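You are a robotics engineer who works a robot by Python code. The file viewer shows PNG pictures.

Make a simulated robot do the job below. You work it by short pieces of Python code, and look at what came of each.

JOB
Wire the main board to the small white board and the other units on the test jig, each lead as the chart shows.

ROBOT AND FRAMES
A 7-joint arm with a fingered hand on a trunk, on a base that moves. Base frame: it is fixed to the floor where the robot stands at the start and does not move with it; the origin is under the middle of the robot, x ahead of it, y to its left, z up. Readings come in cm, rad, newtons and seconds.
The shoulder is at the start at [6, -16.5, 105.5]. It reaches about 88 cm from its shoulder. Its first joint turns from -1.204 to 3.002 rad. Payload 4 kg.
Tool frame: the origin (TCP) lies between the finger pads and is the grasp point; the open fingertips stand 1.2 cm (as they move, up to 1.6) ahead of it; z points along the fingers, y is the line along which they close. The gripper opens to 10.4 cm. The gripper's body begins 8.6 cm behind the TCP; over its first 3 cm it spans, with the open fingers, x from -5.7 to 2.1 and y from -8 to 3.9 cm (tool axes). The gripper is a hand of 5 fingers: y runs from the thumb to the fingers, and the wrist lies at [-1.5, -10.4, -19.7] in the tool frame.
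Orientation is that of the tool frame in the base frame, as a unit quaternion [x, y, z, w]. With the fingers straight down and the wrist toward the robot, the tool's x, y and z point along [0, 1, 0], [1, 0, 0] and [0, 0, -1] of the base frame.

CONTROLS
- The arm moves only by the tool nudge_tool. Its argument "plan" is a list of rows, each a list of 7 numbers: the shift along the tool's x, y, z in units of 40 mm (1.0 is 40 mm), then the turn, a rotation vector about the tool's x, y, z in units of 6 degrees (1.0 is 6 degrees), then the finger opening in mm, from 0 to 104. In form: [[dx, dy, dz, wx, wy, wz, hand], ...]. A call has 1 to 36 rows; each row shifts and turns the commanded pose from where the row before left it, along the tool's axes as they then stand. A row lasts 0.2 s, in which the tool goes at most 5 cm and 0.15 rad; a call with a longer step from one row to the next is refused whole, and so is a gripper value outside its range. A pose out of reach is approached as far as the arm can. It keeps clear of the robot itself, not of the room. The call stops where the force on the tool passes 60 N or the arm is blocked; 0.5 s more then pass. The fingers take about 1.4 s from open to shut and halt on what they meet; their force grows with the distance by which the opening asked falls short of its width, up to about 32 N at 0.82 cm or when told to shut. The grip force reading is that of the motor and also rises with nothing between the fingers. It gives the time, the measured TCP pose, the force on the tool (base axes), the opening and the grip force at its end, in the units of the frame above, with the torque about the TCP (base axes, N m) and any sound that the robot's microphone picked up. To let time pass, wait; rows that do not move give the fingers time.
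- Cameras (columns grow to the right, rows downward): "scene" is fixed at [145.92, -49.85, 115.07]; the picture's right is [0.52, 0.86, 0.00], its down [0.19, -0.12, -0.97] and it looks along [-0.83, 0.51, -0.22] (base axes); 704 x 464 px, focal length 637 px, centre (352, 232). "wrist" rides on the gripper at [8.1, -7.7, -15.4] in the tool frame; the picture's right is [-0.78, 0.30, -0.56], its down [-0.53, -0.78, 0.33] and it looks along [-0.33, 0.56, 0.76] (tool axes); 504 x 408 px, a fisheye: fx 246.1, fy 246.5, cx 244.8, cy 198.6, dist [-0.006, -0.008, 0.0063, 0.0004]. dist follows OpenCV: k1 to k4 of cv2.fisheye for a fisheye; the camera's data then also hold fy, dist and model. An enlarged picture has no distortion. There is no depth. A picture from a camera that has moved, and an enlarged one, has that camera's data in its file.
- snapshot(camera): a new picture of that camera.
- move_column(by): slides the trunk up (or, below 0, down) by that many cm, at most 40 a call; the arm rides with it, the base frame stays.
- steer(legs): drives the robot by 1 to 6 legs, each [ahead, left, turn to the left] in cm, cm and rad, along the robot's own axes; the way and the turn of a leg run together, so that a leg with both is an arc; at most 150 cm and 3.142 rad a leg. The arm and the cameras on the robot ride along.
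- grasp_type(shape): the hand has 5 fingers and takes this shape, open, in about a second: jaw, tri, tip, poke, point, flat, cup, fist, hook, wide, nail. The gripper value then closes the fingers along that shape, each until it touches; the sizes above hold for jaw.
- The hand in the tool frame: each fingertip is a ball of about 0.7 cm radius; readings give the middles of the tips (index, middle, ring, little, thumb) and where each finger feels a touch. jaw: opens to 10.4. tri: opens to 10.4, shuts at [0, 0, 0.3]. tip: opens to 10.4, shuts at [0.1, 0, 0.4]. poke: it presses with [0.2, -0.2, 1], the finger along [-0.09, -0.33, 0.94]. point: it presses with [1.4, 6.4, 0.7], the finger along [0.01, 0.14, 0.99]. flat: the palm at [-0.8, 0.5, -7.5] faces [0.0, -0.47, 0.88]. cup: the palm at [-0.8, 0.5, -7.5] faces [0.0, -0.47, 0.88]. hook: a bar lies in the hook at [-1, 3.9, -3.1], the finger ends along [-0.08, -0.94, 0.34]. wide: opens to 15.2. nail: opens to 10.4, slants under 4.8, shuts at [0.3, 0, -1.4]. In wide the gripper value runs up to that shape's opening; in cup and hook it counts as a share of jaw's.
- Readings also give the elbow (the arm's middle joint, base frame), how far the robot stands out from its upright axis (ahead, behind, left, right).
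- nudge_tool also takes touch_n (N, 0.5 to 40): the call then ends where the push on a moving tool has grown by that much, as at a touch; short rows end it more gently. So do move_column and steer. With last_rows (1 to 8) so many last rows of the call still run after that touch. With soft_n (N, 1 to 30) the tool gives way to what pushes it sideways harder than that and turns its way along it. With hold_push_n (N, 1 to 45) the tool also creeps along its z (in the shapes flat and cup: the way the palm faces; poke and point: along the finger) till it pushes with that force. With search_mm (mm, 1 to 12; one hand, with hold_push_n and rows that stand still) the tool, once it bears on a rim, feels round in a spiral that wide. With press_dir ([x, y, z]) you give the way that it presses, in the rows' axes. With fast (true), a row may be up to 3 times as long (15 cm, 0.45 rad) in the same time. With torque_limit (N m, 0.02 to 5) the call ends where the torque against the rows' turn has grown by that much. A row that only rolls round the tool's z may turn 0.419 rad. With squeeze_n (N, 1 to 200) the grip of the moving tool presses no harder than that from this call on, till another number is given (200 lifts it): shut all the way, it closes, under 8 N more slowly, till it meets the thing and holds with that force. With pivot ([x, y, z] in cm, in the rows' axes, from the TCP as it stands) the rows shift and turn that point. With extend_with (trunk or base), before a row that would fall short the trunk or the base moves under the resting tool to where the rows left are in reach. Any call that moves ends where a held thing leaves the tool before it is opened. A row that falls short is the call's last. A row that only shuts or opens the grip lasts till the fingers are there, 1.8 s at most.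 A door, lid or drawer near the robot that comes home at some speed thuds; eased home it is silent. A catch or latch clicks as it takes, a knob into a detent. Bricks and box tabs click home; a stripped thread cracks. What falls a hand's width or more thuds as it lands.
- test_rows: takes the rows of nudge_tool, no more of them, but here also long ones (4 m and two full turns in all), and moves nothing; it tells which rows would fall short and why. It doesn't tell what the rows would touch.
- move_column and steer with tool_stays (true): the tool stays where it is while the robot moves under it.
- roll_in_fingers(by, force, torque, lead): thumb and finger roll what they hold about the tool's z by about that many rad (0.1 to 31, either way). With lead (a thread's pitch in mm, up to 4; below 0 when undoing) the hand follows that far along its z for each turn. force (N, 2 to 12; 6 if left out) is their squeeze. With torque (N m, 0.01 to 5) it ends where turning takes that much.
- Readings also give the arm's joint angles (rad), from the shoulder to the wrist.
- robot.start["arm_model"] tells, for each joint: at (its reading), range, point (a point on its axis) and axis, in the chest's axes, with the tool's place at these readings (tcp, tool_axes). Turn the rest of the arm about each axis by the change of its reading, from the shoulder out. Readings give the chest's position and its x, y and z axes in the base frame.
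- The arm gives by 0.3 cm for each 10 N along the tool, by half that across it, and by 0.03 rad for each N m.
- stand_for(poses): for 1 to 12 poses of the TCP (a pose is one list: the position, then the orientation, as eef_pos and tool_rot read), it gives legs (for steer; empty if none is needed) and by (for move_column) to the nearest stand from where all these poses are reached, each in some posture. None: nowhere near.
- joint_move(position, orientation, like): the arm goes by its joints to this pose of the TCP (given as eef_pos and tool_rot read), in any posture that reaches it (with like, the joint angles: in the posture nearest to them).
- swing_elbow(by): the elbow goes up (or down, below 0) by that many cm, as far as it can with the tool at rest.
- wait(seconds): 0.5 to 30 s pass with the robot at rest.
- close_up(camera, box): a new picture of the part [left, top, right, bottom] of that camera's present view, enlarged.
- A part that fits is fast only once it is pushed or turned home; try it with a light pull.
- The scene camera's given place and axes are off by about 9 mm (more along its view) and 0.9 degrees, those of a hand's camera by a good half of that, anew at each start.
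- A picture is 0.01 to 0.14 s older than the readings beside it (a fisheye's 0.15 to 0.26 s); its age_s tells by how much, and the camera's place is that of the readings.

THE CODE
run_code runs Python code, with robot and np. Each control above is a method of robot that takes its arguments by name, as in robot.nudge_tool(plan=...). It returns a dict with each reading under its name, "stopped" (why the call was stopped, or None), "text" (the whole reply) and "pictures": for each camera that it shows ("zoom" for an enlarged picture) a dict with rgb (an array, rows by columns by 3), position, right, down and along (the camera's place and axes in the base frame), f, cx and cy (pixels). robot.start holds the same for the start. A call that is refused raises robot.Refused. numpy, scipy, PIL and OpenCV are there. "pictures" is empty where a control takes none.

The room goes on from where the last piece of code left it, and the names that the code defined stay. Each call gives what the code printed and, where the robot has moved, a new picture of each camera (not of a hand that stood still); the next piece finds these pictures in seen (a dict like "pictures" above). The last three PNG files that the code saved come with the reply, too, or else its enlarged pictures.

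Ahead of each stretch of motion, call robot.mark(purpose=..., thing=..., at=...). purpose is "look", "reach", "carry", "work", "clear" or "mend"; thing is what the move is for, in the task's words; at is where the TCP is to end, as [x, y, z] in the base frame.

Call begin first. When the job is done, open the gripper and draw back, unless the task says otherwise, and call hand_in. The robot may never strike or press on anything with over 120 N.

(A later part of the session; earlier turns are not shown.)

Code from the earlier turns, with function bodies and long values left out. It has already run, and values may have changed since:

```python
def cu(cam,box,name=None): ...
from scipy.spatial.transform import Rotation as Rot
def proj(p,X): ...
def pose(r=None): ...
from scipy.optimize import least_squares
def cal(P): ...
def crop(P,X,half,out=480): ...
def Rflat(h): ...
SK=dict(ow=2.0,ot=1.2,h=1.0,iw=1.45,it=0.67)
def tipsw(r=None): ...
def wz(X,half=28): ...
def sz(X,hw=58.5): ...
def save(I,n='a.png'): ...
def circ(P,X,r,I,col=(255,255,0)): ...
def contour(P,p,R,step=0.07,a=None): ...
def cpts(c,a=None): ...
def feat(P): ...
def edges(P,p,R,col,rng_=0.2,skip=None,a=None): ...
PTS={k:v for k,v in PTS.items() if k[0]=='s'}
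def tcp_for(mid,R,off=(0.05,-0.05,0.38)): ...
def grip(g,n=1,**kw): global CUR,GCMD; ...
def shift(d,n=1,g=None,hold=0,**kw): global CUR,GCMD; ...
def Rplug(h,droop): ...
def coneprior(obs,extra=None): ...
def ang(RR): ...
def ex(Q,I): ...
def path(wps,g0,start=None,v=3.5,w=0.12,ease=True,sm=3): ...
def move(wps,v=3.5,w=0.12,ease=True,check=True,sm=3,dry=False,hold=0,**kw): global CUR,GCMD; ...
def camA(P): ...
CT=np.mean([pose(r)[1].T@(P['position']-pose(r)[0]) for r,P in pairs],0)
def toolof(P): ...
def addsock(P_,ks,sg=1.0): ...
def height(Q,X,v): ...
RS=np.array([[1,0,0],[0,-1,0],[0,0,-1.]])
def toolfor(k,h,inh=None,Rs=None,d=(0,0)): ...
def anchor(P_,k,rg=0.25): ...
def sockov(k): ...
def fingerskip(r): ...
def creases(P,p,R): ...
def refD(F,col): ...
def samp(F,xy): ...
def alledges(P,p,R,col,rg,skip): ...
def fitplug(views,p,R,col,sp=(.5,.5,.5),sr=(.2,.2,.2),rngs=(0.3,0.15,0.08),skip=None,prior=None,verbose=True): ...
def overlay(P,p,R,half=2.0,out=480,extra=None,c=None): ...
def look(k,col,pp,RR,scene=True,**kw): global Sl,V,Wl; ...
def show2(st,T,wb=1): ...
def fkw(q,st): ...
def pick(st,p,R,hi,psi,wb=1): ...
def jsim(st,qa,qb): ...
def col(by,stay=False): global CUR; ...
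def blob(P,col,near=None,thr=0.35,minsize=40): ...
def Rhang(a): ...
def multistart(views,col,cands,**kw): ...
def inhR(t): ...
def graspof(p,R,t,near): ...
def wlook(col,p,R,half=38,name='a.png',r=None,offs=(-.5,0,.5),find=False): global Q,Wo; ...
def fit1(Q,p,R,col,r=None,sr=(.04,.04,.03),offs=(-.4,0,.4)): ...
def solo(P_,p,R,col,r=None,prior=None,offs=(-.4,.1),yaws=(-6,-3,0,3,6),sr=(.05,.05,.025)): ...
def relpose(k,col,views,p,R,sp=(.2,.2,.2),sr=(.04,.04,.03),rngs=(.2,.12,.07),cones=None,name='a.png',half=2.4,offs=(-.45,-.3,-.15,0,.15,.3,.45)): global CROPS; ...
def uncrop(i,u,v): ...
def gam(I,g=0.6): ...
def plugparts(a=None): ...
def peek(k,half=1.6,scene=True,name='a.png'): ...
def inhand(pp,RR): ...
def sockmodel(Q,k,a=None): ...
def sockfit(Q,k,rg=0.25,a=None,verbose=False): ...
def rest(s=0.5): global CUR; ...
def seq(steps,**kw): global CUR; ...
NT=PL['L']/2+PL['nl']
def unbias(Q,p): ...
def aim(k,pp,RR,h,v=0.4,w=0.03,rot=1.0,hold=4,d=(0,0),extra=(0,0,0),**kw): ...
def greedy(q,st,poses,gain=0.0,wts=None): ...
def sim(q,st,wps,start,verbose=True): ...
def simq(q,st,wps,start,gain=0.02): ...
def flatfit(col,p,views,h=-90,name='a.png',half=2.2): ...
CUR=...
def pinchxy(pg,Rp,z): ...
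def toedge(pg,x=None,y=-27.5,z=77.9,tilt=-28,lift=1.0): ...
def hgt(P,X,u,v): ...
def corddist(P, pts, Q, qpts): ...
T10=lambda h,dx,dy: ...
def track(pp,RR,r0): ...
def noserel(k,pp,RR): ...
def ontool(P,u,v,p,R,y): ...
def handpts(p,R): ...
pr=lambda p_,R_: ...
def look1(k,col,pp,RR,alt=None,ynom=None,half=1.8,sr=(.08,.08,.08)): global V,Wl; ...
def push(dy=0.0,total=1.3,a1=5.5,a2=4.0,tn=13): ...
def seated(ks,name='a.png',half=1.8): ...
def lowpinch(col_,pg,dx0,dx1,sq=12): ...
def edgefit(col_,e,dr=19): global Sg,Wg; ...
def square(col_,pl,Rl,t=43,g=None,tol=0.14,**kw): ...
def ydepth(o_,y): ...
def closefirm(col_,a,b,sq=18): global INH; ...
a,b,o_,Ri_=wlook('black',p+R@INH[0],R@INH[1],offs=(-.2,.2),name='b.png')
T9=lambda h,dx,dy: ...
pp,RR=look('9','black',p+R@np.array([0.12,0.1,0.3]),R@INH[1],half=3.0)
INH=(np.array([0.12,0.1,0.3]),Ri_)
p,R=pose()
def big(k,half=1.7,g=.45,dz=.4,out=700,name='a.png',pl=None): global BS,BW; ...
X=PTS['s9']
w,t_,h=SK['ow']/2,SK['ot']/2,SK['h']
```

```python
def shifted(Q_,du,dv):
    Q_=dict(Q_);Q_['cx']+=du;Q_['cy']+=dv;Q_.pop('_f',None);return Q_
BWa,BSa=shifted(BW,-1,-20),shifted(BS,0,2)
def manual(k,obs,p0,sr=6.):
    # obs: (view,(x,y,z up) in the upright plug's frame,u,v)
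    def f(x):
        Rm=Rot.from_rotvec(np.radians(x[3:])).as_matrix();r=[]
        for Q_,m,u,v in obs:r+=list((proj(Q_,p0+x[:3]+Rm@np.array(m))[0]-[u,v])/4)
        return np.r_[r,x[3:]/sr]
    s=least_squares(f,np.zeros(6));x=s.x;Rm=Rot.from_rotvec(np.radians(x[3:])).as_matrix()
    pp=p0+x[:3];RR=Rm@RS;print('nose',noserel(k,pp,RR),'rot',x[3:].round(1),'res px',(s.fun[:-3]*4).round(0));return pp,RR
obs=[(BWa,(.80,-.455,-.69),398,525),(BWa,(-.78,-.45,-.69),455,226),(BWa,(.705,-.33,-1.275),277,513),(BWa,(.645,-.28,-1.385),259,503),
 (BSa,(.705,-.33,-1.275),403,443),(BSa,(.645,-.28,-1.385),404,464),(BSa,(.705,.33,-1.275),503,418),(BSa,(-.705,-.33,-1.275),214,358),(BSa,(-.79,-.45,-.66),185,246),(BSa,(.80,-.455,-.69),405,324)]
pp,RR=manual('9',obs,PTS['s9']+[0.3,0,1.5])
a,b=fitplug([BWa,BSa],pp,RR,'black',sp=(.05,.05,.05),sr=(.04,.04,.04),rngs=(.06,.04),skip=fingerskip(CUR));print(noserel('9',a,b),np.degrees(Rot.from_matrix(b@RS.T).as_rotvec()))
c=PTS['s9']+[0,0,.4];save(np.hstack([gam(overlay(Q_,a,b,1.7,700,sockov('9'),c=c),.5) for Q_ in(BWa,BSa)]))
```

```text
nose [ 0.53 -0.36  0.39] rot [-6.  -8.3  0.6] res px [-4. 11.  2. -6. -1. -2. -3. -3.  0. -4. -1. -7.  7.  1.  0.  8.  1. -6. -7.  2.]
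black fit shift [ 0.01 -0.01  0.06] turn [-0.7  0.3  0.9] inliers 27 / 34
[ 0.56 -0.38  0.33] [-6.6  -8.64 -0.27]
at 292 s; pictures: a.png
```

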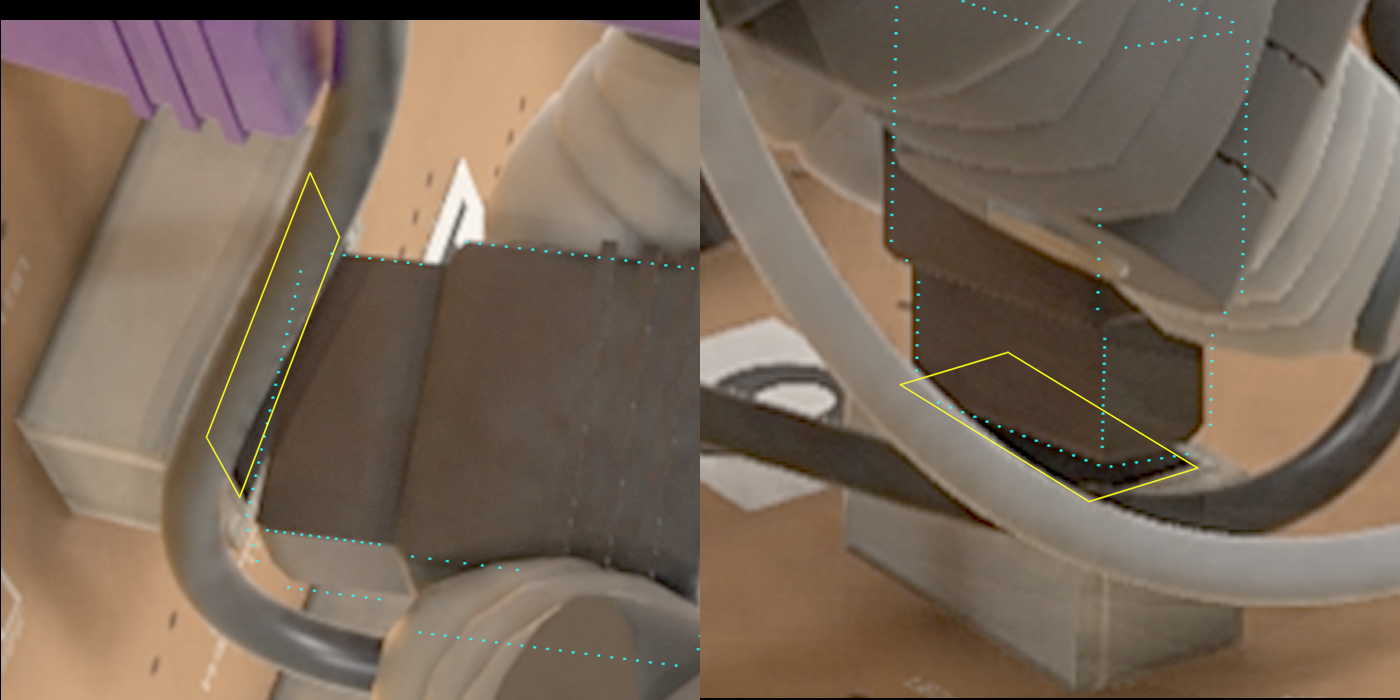

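```python
robot.mark(purpose='work',thing='black plug into socket 9',at=[92.3,-4.7,81.9])
pp,RR=aim('9',(a+pp)/2,b,0.17,d=(0,0),extra=(0,0.5,0),w=0.04,touch_n=3)
if CUR['stopped']:rest()
print(CUR['fingertips'][0],CUR['fingertips'][4]);big('9')
def sockpts(k):
    X=PTS['s'+k];w,t_,h=SK['ow']/2,SK['ot']/2,SK['h']
    for n,v in (('FR bottom',(w,-t_,-h)),('BR bottom',(w,t_,-h)),('FL bottom',(-w,-t_,-h)),('FR top',(w,-t_,0)),('BR top',(w,t_,0)),('FL top',(-w,-t_,0))):print(n,proj(BW,X+v)[0].round(0),proj(BS,X+v)[0].round(0)+[700,0])
sockpts('9')
```

```text
t 294.1 pos [92.41, -4.6, 82.82] rot [-0.602, 0.668, 0.354, 0.259] F [-0.2, 0.2, 0.8] T [-0.05, -0.01, 0.01] gap 1.25 grip 18.3 stopped None
    ['mean force: [-0.19, 0.05, 0.38]', 'touch: [[0.07, 0.86, 0.29], -, -, -, [-0.09, -0.73, 0.28]]', "joints allow a turn about the tool's z of: [2.793, -2.793]"]
[0.21, 1.29, 0.36] [-0.17, -1.05, 0.2]
FR bottom [ 38. 456.] [1079.  689.]
BR bottom [ 76. 542.] [1249.  636.]
FL bottom [123. 104.] [839. 537.]
FR top [216. 476.] [1084.  527.]
BR top [246. 562.] [1255.  474.]
FL top [292. 122.] [844. 378.]
at 294 s; pictures: scene, wrist, a.png
```

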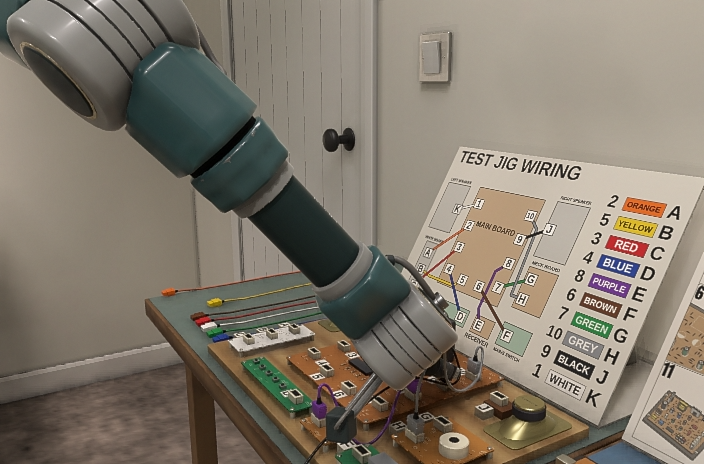

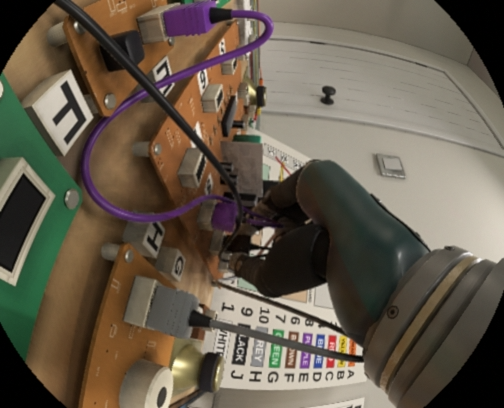

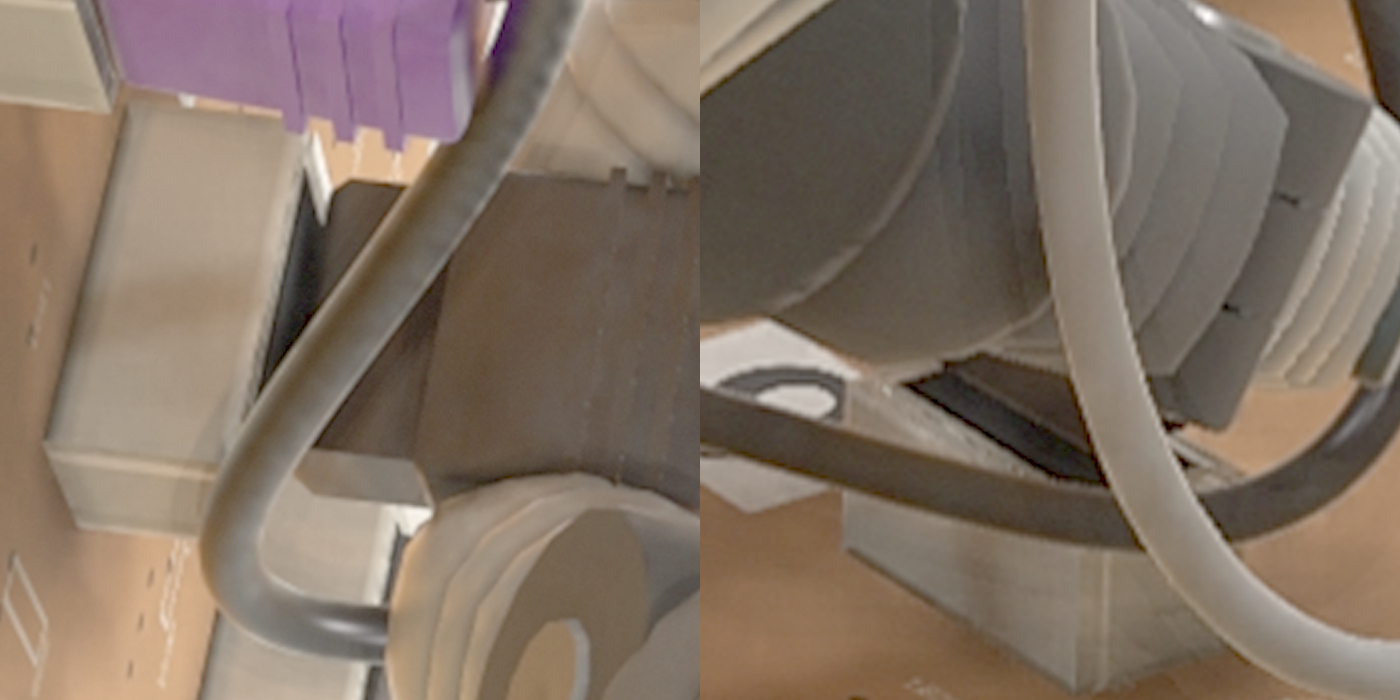

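```python
BWa,BSa=shifted(BW,5,-11),shifted(BS,0,2)
obs=[(BWa,(.80,-.455,-.69),416,461),(BWa,(.80,.455,-.69),432,506),(BWa,(.705,-.33,-1.275),318,451),(BWa,(.705,.33,-1.275),316,496),(BWa,(-.705,-.33,-1.275),347,181),(BWa,(-.645,-.28,-1.385),327,197),(BWa,(-.81,-.467,.35),618,180),
 (BSa,(-.645,-.28,-1.385),245,365),(BSa,(.35,-.28,-1.385),385,452)]
pp,RR=manual('9',obs[:6]+obs[7:8],PTS['s9']+[0,0,1.6],sr=2.5)
c=PTS['s9']+[0,0,.4];save(np.hstack([gam(overlay(Q_,pp,RR,1.7,700,sockov('9'),c=c),.5) for Q_ in(BWa,BSa)]))
```

```text
nose [-0.14  0.3   0.1 ] rot [-1.8 -3.8  3.7] res px [  8.   4.   6.  21. -11.  -4.   4.  -4.  -7.  -7. -10. -10.  -0. -10.]
at 294 s; pictures: a.png
```

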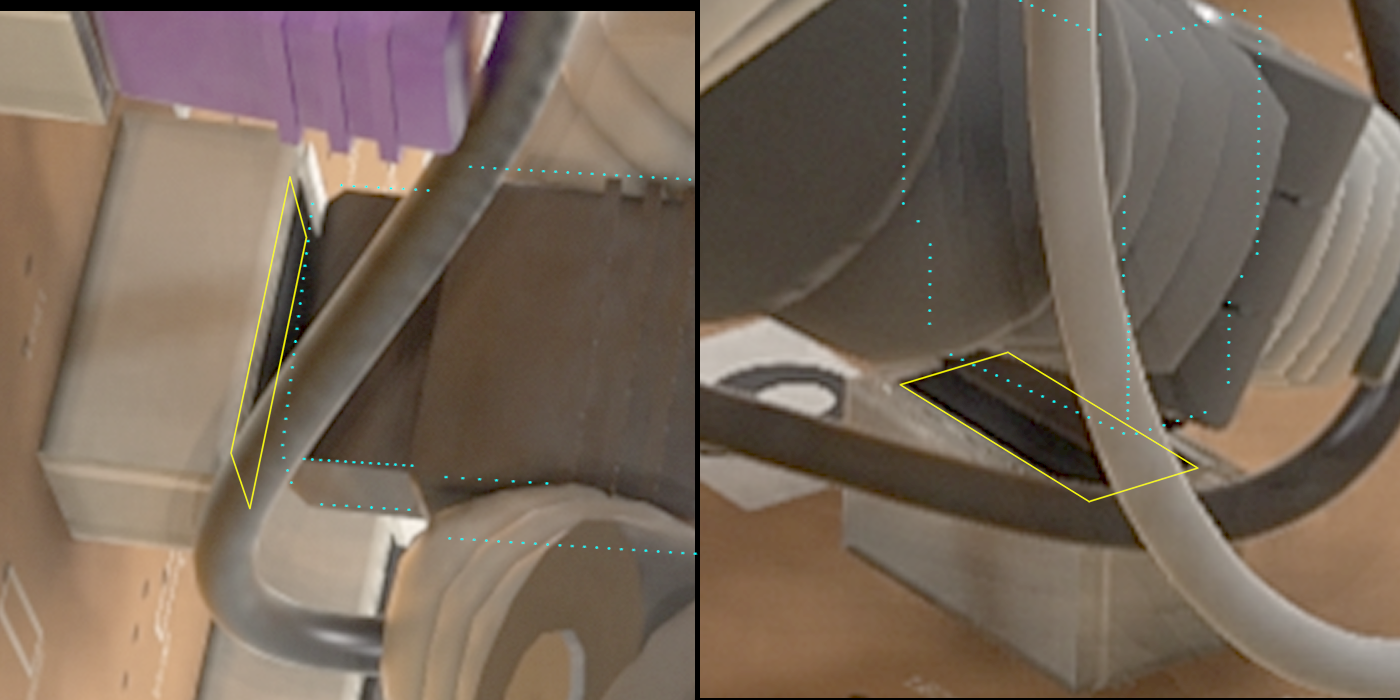

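```python
rprev={'eef_pos':[92.66,-4.99,82.96],'tool_rot':[-0.642,0.664,0.266,0.278]}
pt,Rt_=track(PTS['s9']+[0.545,-0.37,0.36]-b[:,2]*NT,b,rprev);print('tracked',noserel('9',pt,Rt_),np.degrees(Rot.from_matrix(Rt_@RS.T).as_rotvec()))
def manual2(k,obs,lines,p0,sr=3.,r0=(0,0,0)):
    def f(x):
        Rm=Rot.from_rotvec(np.radians(x[3:])).as_matrix();r=[]
        for Q_,m,u,v in obs:r+=list((proj(Q_,p0+x[:3]+Rm@np.array(m))[0]-[u,v])/4)
        for Q_,m1,m2,uvs in lines:
            A,B=proj(Q_,p0+x[:3]+np.array([m1,m2])@Rm.T);n=np.array([B[1]-A[1],A[0]-B[0]]);n/=np.linalg.norm(n)
            r+=[(np.array(uv)-A)@n/3 for uv in uvs]
        return np.r_[r,(x[3:]-r0)/sr]
    s=least_squares(f,np.zeros(6));x=s.x;Rm=Rot.from_rotvec(np.radians(x[3:])).as_matrix()
    pp=p0+x[:3];RR=Rm@RS;C=np.linalg.inv(s.jac.T@s.jac);print('nose',noserel(k,pp,RR),'rot',x[3:].round(1),'sd',np.sqrt(np.diag(C)).round(2),'res',(s.fun[:-3]).round(1));return pp,RR
obs=[(BWa,(.79,-.45,-.69),416,461),(BWa,(.705,-.33,-1.275),318,451),(BWa,(.705,.33,-1.275),316,496),(BWa,(-.705,-.33,-1.275),347,181)]
lines=[(BWa,(-.8,-.455,-.6),(-.8,-.455,.6),[(520,175),(690,188)]),(BWa,(-.8,-.467,-.66),(.8,-.467,-.66),[(440,275),(418,440)]),(BSa,(-.645,-.28,-1.385),(.645,-.28,-1.385),[(250,368),(385,452)])]
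pp,RR=manual2('9',obs,lines,PTS['s9']+[0,0,1.6])
save(np.hstack([gam(overlay(Q_,pp,RR,1.7,700,sockov('9'),c=c),.5) for Q_ in(BWa,BSa)]))
```

```text
tracked [0.04 0.2  0.24] [-0.16  0.64 -0.17]
nose [-0.01  0.1   0.14] rot [-0.7 -1.2 -1.5] sd [0.02 0.04 0.02 1.08 0.6  1.11] res [-0.8  1.2 -5.6 -0.9 -1.4  2.3 -0.4  0.2 -2.1 -1.3 -3.5 -1.7 -0.3 -0.7]
at 294 s; pictures: a.png
```

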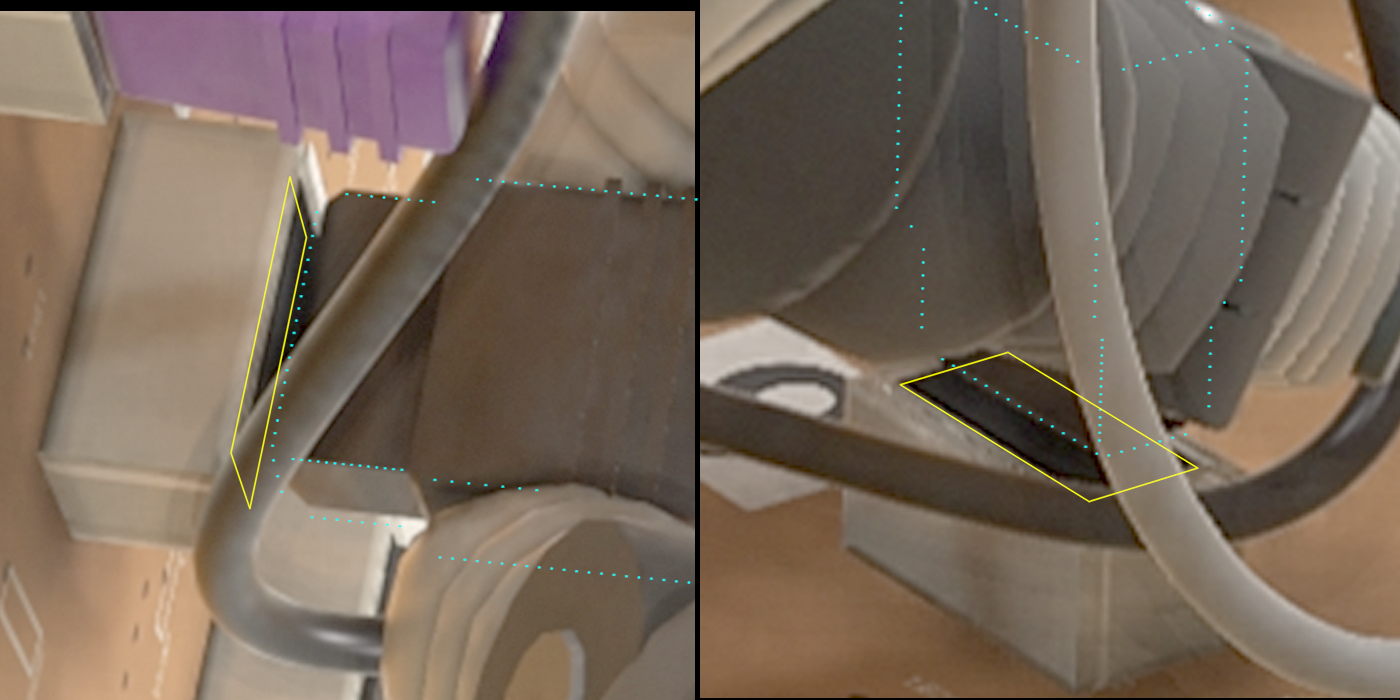

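```python
pp=pp+[0,0,0.04];r0=CUR
shift([-0.02,-0.1,-0.06],hold=3);pp,RR=track(pp,RR,r0);e=noserel('9',pp,RR);print(e)
if np.hypot(e[0]+.02,e[1])<0.12:
    r0=CUR;shift([(-e[0]-.02)*.7,-e[1]*.7,-0.65],n=4,hold=3,touch_n=4)
    if CUR['stopped']:rest()
    pp,RR=track(pp,RR,r0);print(noserel('9',pp,RR),CUR['fingertips'])
big('9')
```

```text
t 295.0 pos [92.21, -4.69, 82.69] rot [-0.602, 0.668, 0.354, 0.259] F [0.5, 0.1, 0.6] T [0.03, 0.0, -0.02] gap 1.26 grip 17.9 stopped None
    ['mean force: [-0.1, 0.06, 0.28]', 'touch: [[0.14, 0.9, 0.32], -, -, -, [-0.07, -0.7, 0.21]]', "joints allow a turn about the tool's z of: [2.793, -2.793]"]
[-0.21  0.01  0.05]
at 295 s; pictures: scene, wrist, a.png
```

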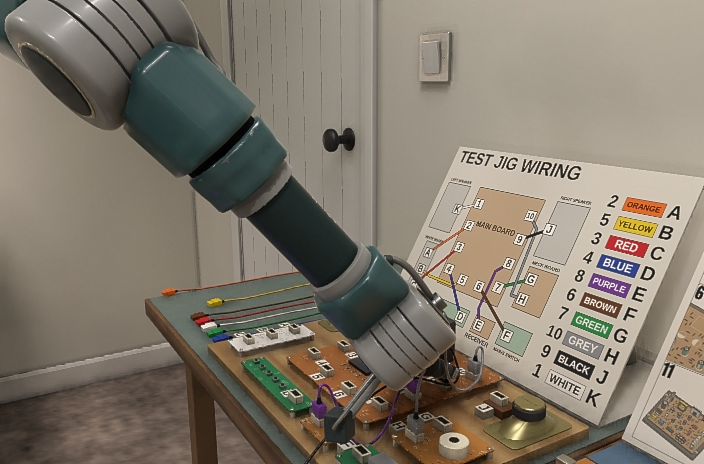

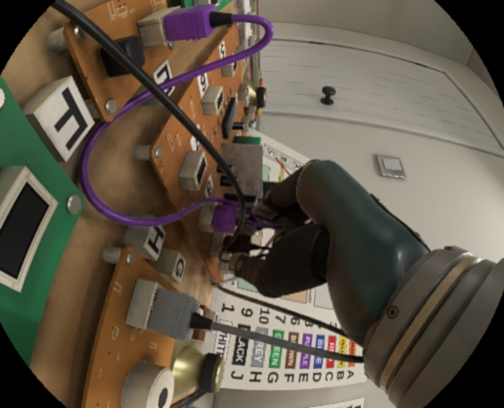

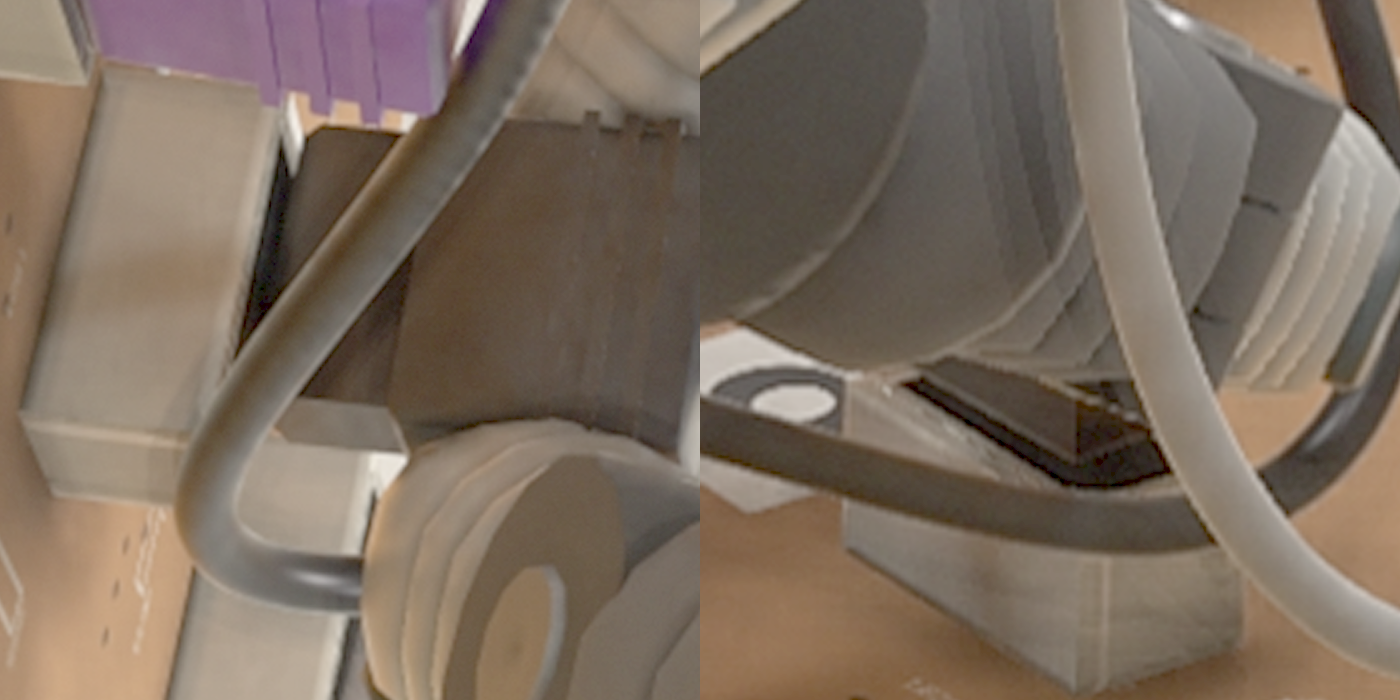

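```python
shift([0.07,0,-0.1],hold=2)
shift([0.0,0,-0.55],n=4,hold=3,touch_n=4)
if CUR['stopped']:rest()
print(CUR['fingertips'][0],CUR['fingertips'][4]);big('9')
```

```text
t 295.7 pos [92.33, -4.65, 82.6] rot [-0.602, 0.668, 0.354, 0.259] F [0.2, 0.0, 1.8] T [0.01, -0.01, -0.01] gap 1.26 grip 17.8 stopped None
    ['mean force: [-0.12, 0.86, 1.34]', 'touch: [[0.17, 0.85, 0.34], -, -, -, [-0.08, -0.6, 0.26]]', "joints allow a turn about the tool's z of: [2.793, -2.793]"]
t 297.2 pos [92.35, -4.78, 82.49] rot [-0.602, 0.668, 0.354, 0.259] F [-0.6, 0.7, 3.0] T [-0.02, 0.02, -0.01] gap 1.24 grip 17.4 stopped stopped in row 5: the force on the tool changed by as much as was asked; the commanded pose now lies on the row's line, as far along as the tool got
    ['touch: [[0.05, 1.03, 0.36], -, -, -, [-0.26, -0.57, 0.18]]', "joints allow a turn about the tool's z of: [2.793, -2.793]", "stopped in row 5: the force on the tool changed by as much as was asked; the commanded pose now lies on the row's line, as far along as the tool got"]
t 297.7 pos [92.35, -4.78, 82.49] rot [-0.602, 0.668, 0.354, 0.259] F [-0.5, -0.2, 2.2] T [0.01, 0.02, -0.05] gap 1.24 grip 18.2 stopped None
    ['mean force: [-0.3, 0.49, 2.46]', 'touch: [[0.13, 1.05, 0.3], -, -, -, [-0.2, -0.64, 0.17]]']
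[0.21, 1.29, 0.36] [-0.44, -1.09, 0.23]
at 298 s; pictures: scene, wrist, a.png
```

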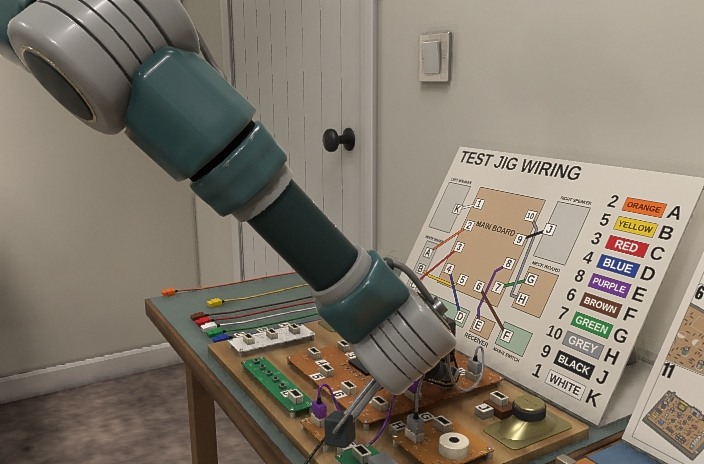

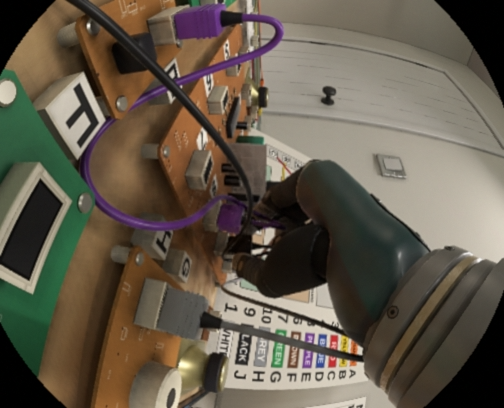

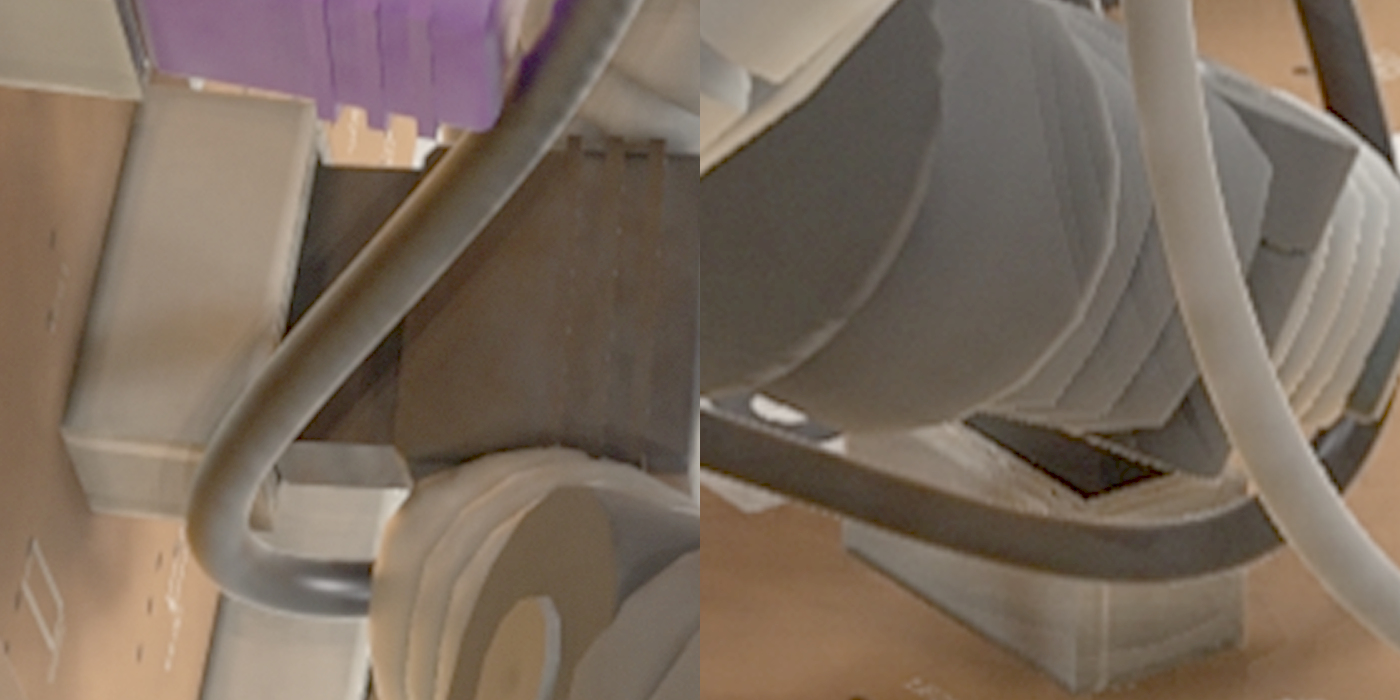

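```python
p,R=pose();print(p+R@CT)
ax=push(dy=0.05,total=1.15,a1=4.5,a2=2.0,tn=12);p,R=pose();print(p+R@CT);big('9')
```

```text
[100.03 -22.04  84.49]
t 300.2 pos [92.33, -4.63, 81.82] rot [-0.566, 0.694, 0.381, 0.231] F [-2.3, -0.1, 11.2] T [-0.02, 0.02, -0.05] gap 1.34 grip 18.6 stopped None
    ['mean force: [-1.92, -0.62, 10.55]', 'touch: [[-0.03, 1.19, 0.34], -, -, -, [-0.6, -0.22, 0.04]]', "joints allow a turn about the tool's z of: [2.793, -1.745]"]
tips [0.18 1.56 0.36] [-0.75 -0.68 -0.01]
[ 99.38 -22.23  82.98]
at 300 s; pictures: scene, wrist, a.png
```

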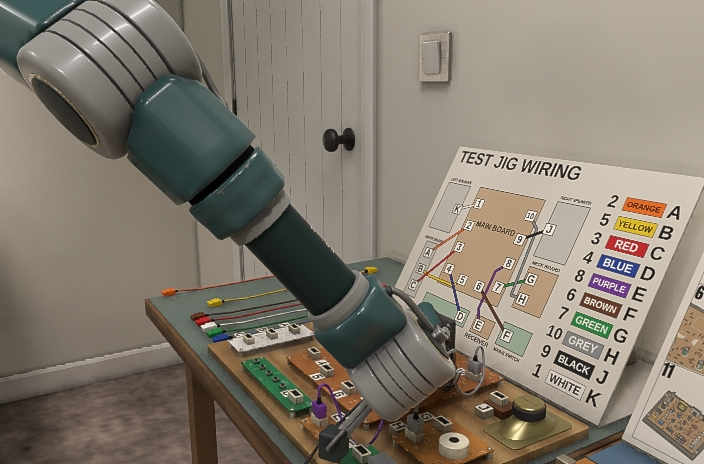

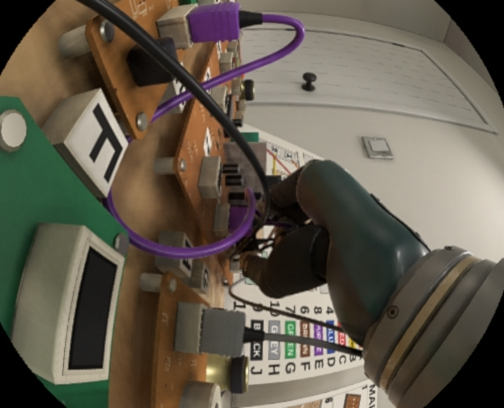

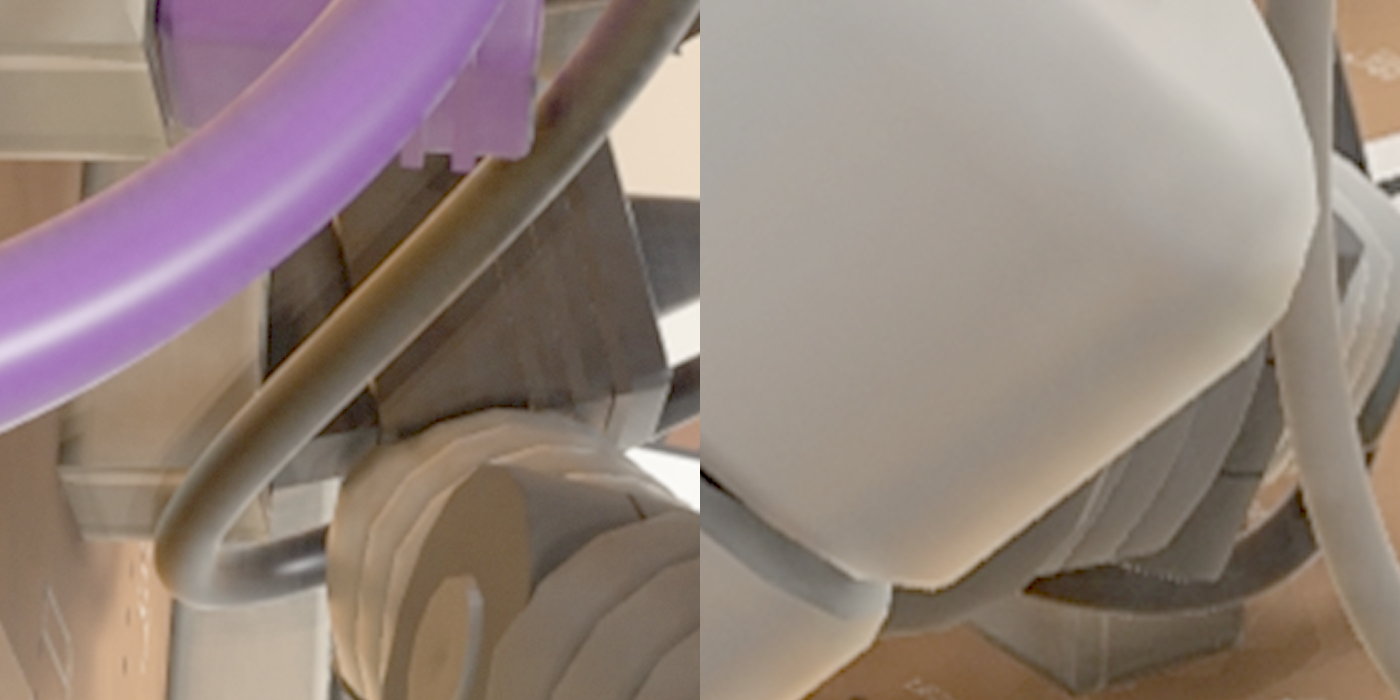

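```python
robot.mark(purpose='mend',thing='tilted black plug in socket 9',at=[92.5,-4.7,82.4])
seq([([0.1,0,0.55],-ax*2,3),([0.3,-0.05,0.2],-ax*2,3),([0,0,0],None,3)],piv=np.array([0,0.15,-0.4]),squeeze_n=12)
print(CUR['fingertips'][0],CUR['fingertips'][4]);big('9')
```

```text
t 302.2 pos [92.77, -4.72, 81.98] rot [-0.589, 0.677, 0.365, 0.249] F [-3.1, -0.4, 1.6] T [-0.03, 0.02, 0.02] gap 1.07 grip 11.7 stopped None
    ['mean force: [-2.87, -0.91, 0.54]', 'touch: [[-0.06, 1.08, 0.44], -, -, -, [-0.28, -0.47, 0.19]]', "joints allow a turn about the tool's z of: [2.793, -2.793]"]
[0.1, 1.46, 0.41] [-0.28, -0.97, 0.22]
at 302 s; pictures: scene, wrist, a.png
```

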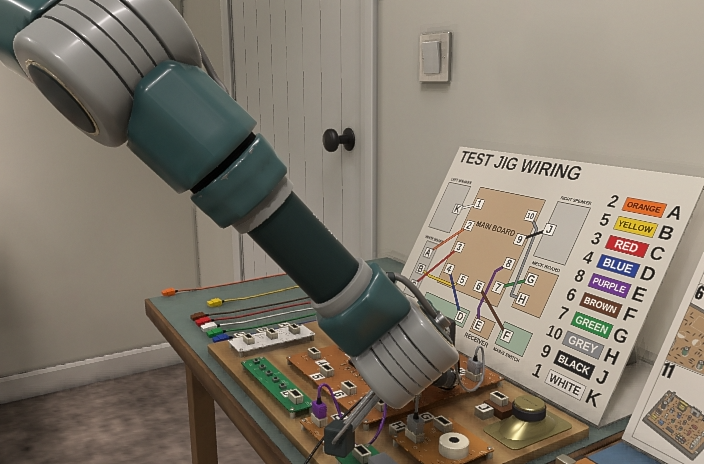

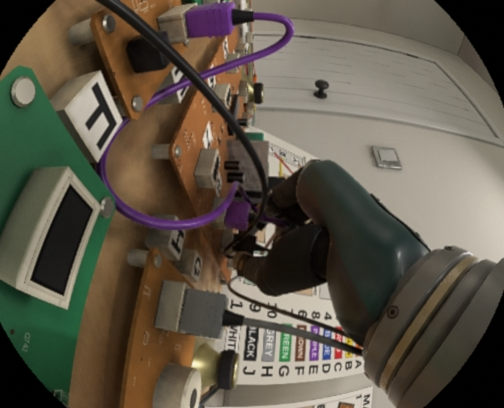

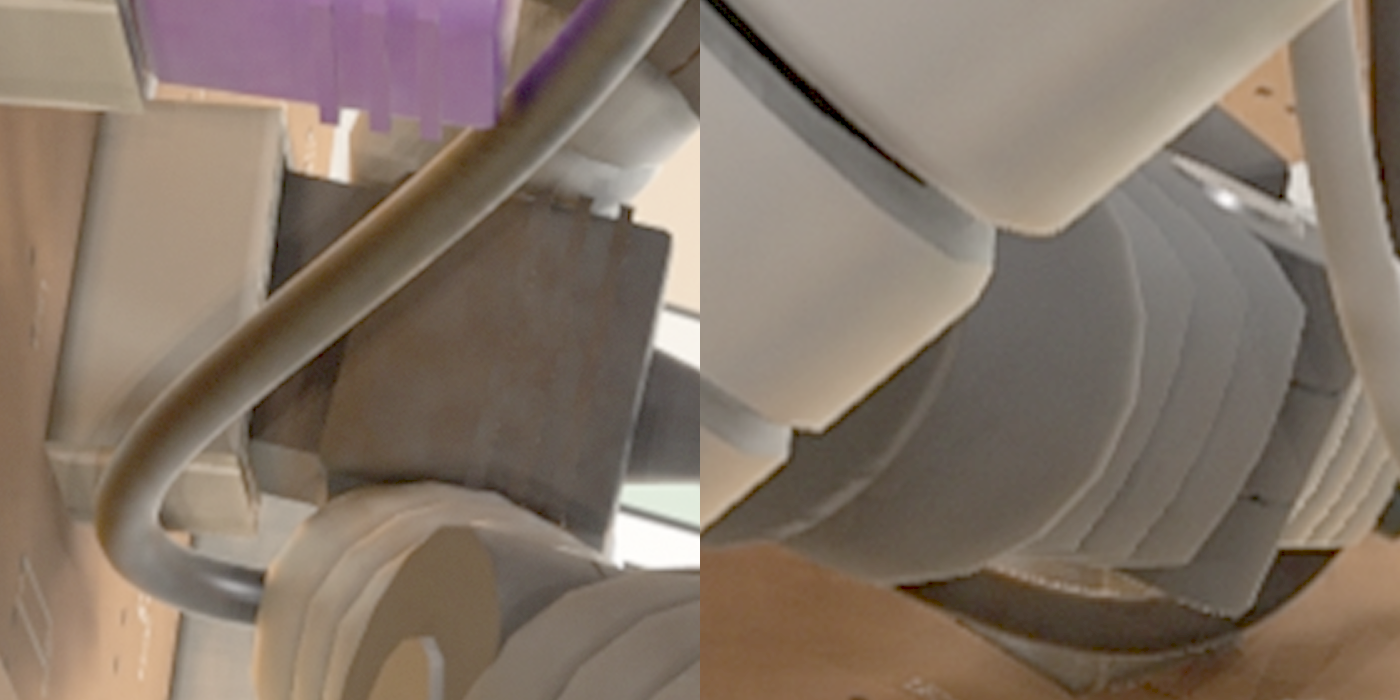

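```python
robot.mark(purpose='work',thing='black plug into socket 9',at=[92.7,-4.7,81.6])
seq([([-0.05,0.05,-0.95],ax*2.5,6),([0,0,0],None,3)],piv=np.array([0,0.15,-0.4]),squeeze_n=14,touch_n=12)
if CUR['stopped']:rest()
print(CUR['fingertips'][0],CUR['fingertips'][4]);big('9')
```

```text
t 304.1 pos [92.67, -4.75, 81.68] rot [-0.573, 0.687, 0.378, 0.238] F [-2.7, -1.8, 12.2] T [0.02, 0.08, 0.09] gap 1.17 grip 13.9 stopped None
    ['mean force: [-2.55, -2.69, 11.47]', 'touch: [[0.05, 1.17, 0.35], -, -, -, [-0.51, -0.39, 0.18]]', "joints allow a turn about the tool's z of: [2.793, -1.745]"]
[0.01, 1.61, 0.39] [-0.54, -0.95, 0.24]
at 304 s; pictures: scene, wrist, a.png
```

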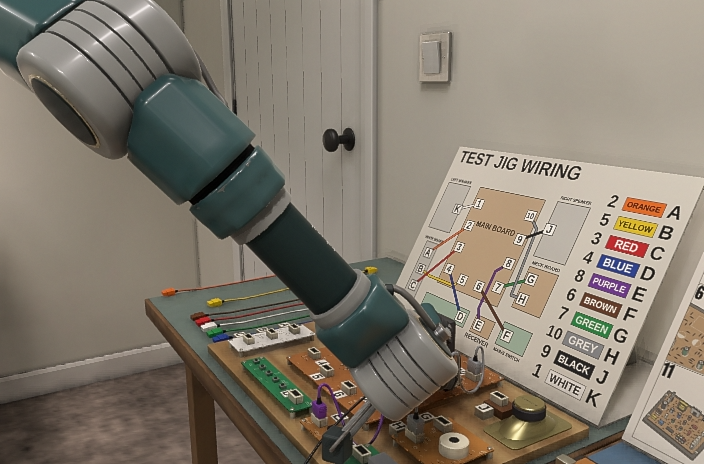

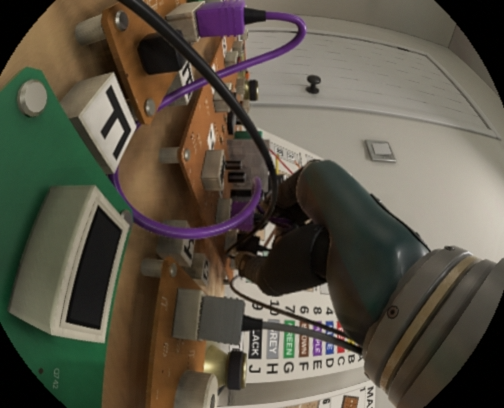

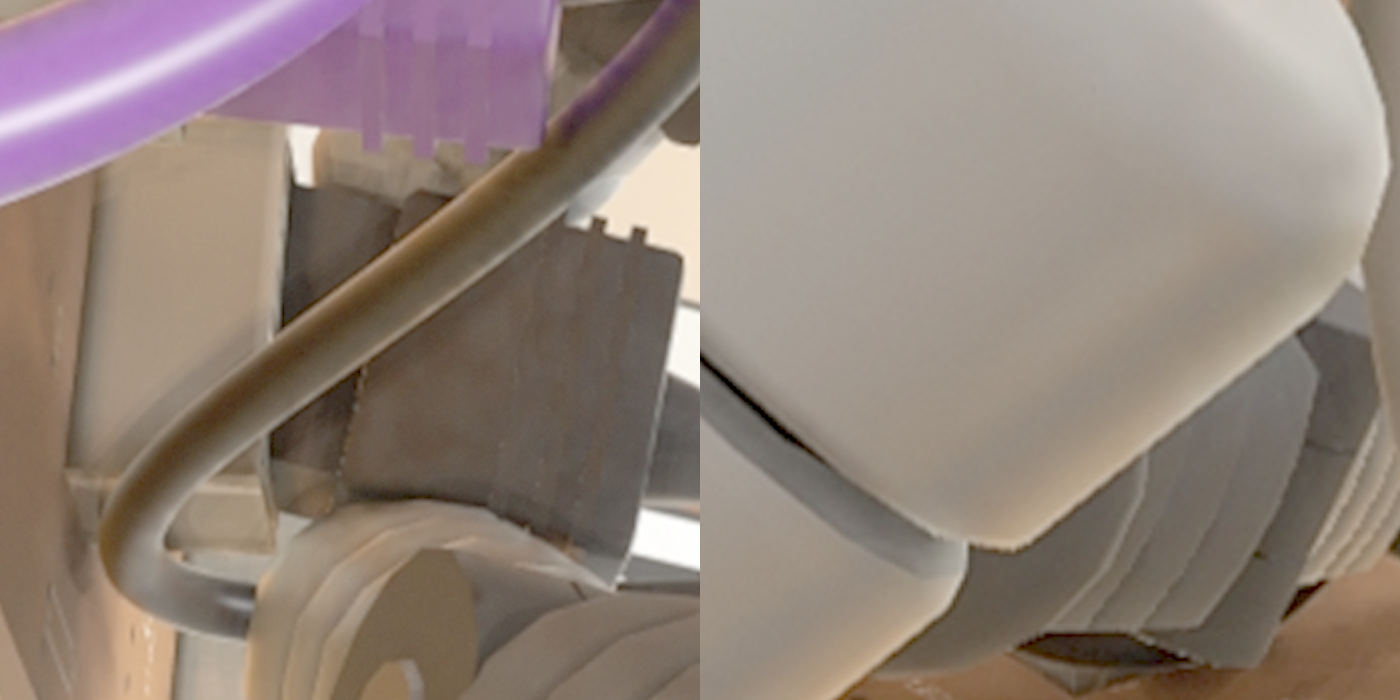

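```python
seq([([-0.3,0.1,-0.25],-ax*3.0,5),([0,0,0],None,3)],piv=np.array([0,0.15,-0.4]),squeeze_n=16,touch_n=6)
if CUR['stopped']:rest()
print(CUR['fingertips'][0],CUR['fingertips'][4]);big('9')
```

```text
t 305.9 pos [92.64, -4.52, 81.57] rot [-0.588, 0.675, 0.368, 0.253] F [0.1, -2.7, 13.4] T [0.07, 0.09, 0.0] gap 1.1 grip 15.4 stopped None
    ['mean force: [0.42, -2.36, 14.08]', 'touch: [[0.02, 1.0, 0.38], -, -, -, [-0.61, -0.35, 0.19]]', "joints allow a turn about the tool's z of: [2.967, -1.571]"]
[-0.05, 1.51, 0.44] [-0.65, -0.85, 0.21]
at 306 s; pictures: scene, wrist, a.png
```

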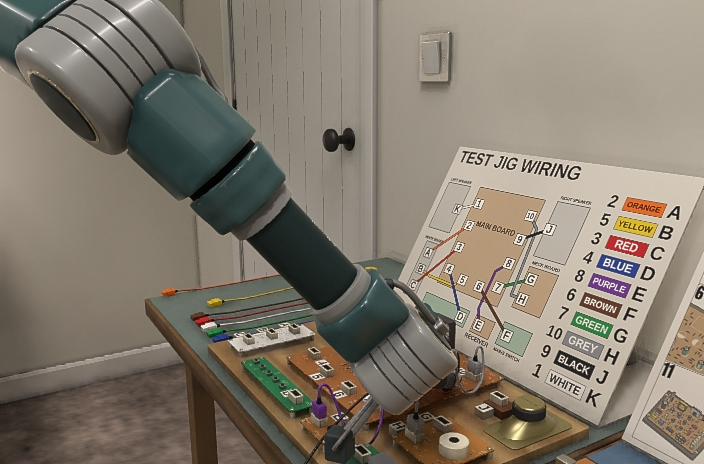

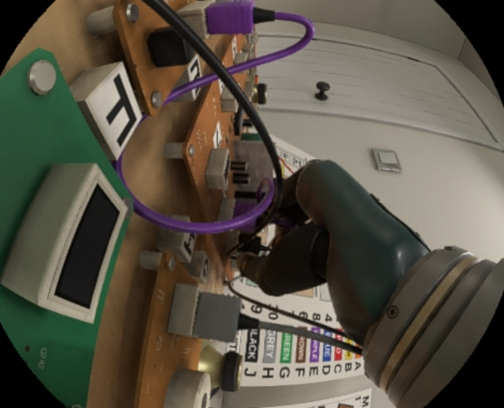

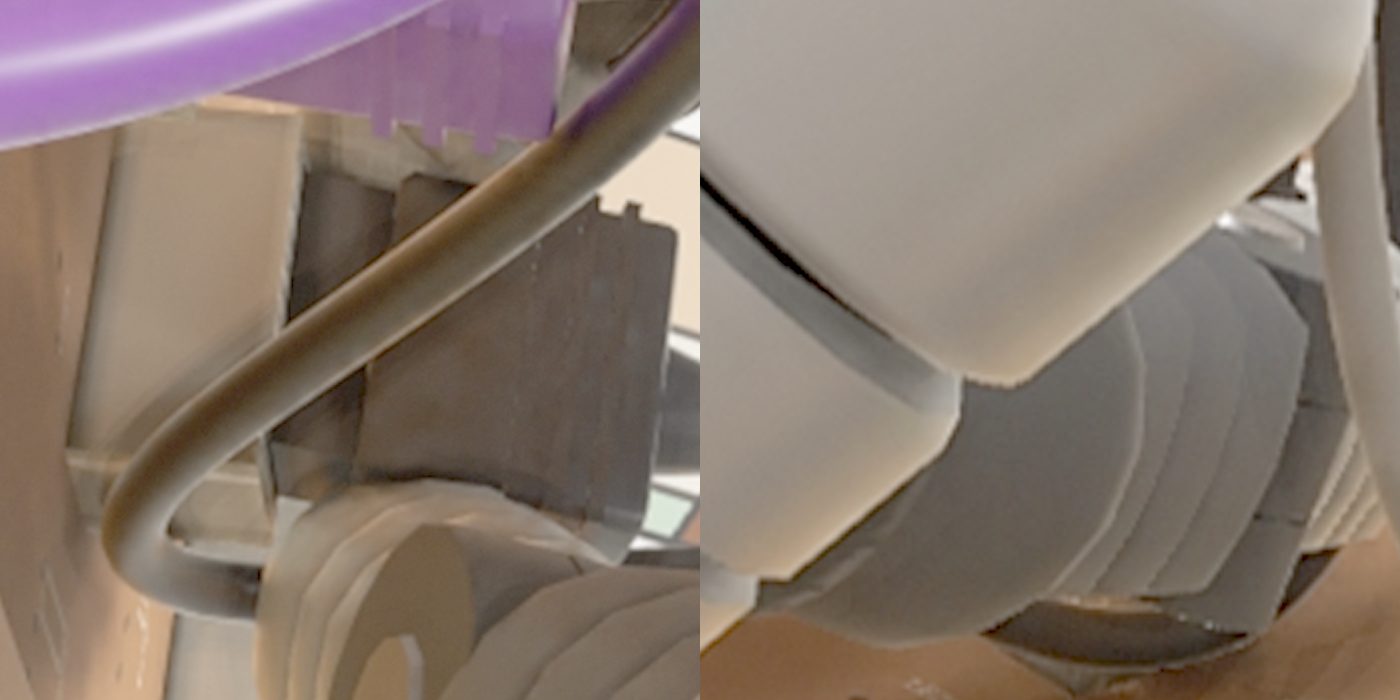

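```python
shift([0.03,-0.33,0],n=3,hold=3)
print(CUR['fingertips'][0],CUR['fingertips'][4]);big('9')
```

```text
t 307.2 pos [92.57, -4.86, 81.32] rot [-0.589, 0.675, 0.366, 0.251] F [-0.2, -0.9, 9.8] T [0.0, 0.06, 0.0] gap 1.1 grip 16.4 stopped None
    ['mean force: [-0.37, -0.08, 9.83]', 'touch: [[-0.1, 1.18, 0.36], -, -, -, [-0.72, -0.32, 0.2]]', "joints allow a turn about the tool's z of: [2.967, -1.571]", 'heard: snap']
[-0.05, 1.51, 0.44] [-0.82, -0.85, 0.0]
at 307 s; pictures: scene, wrist, a.png
```

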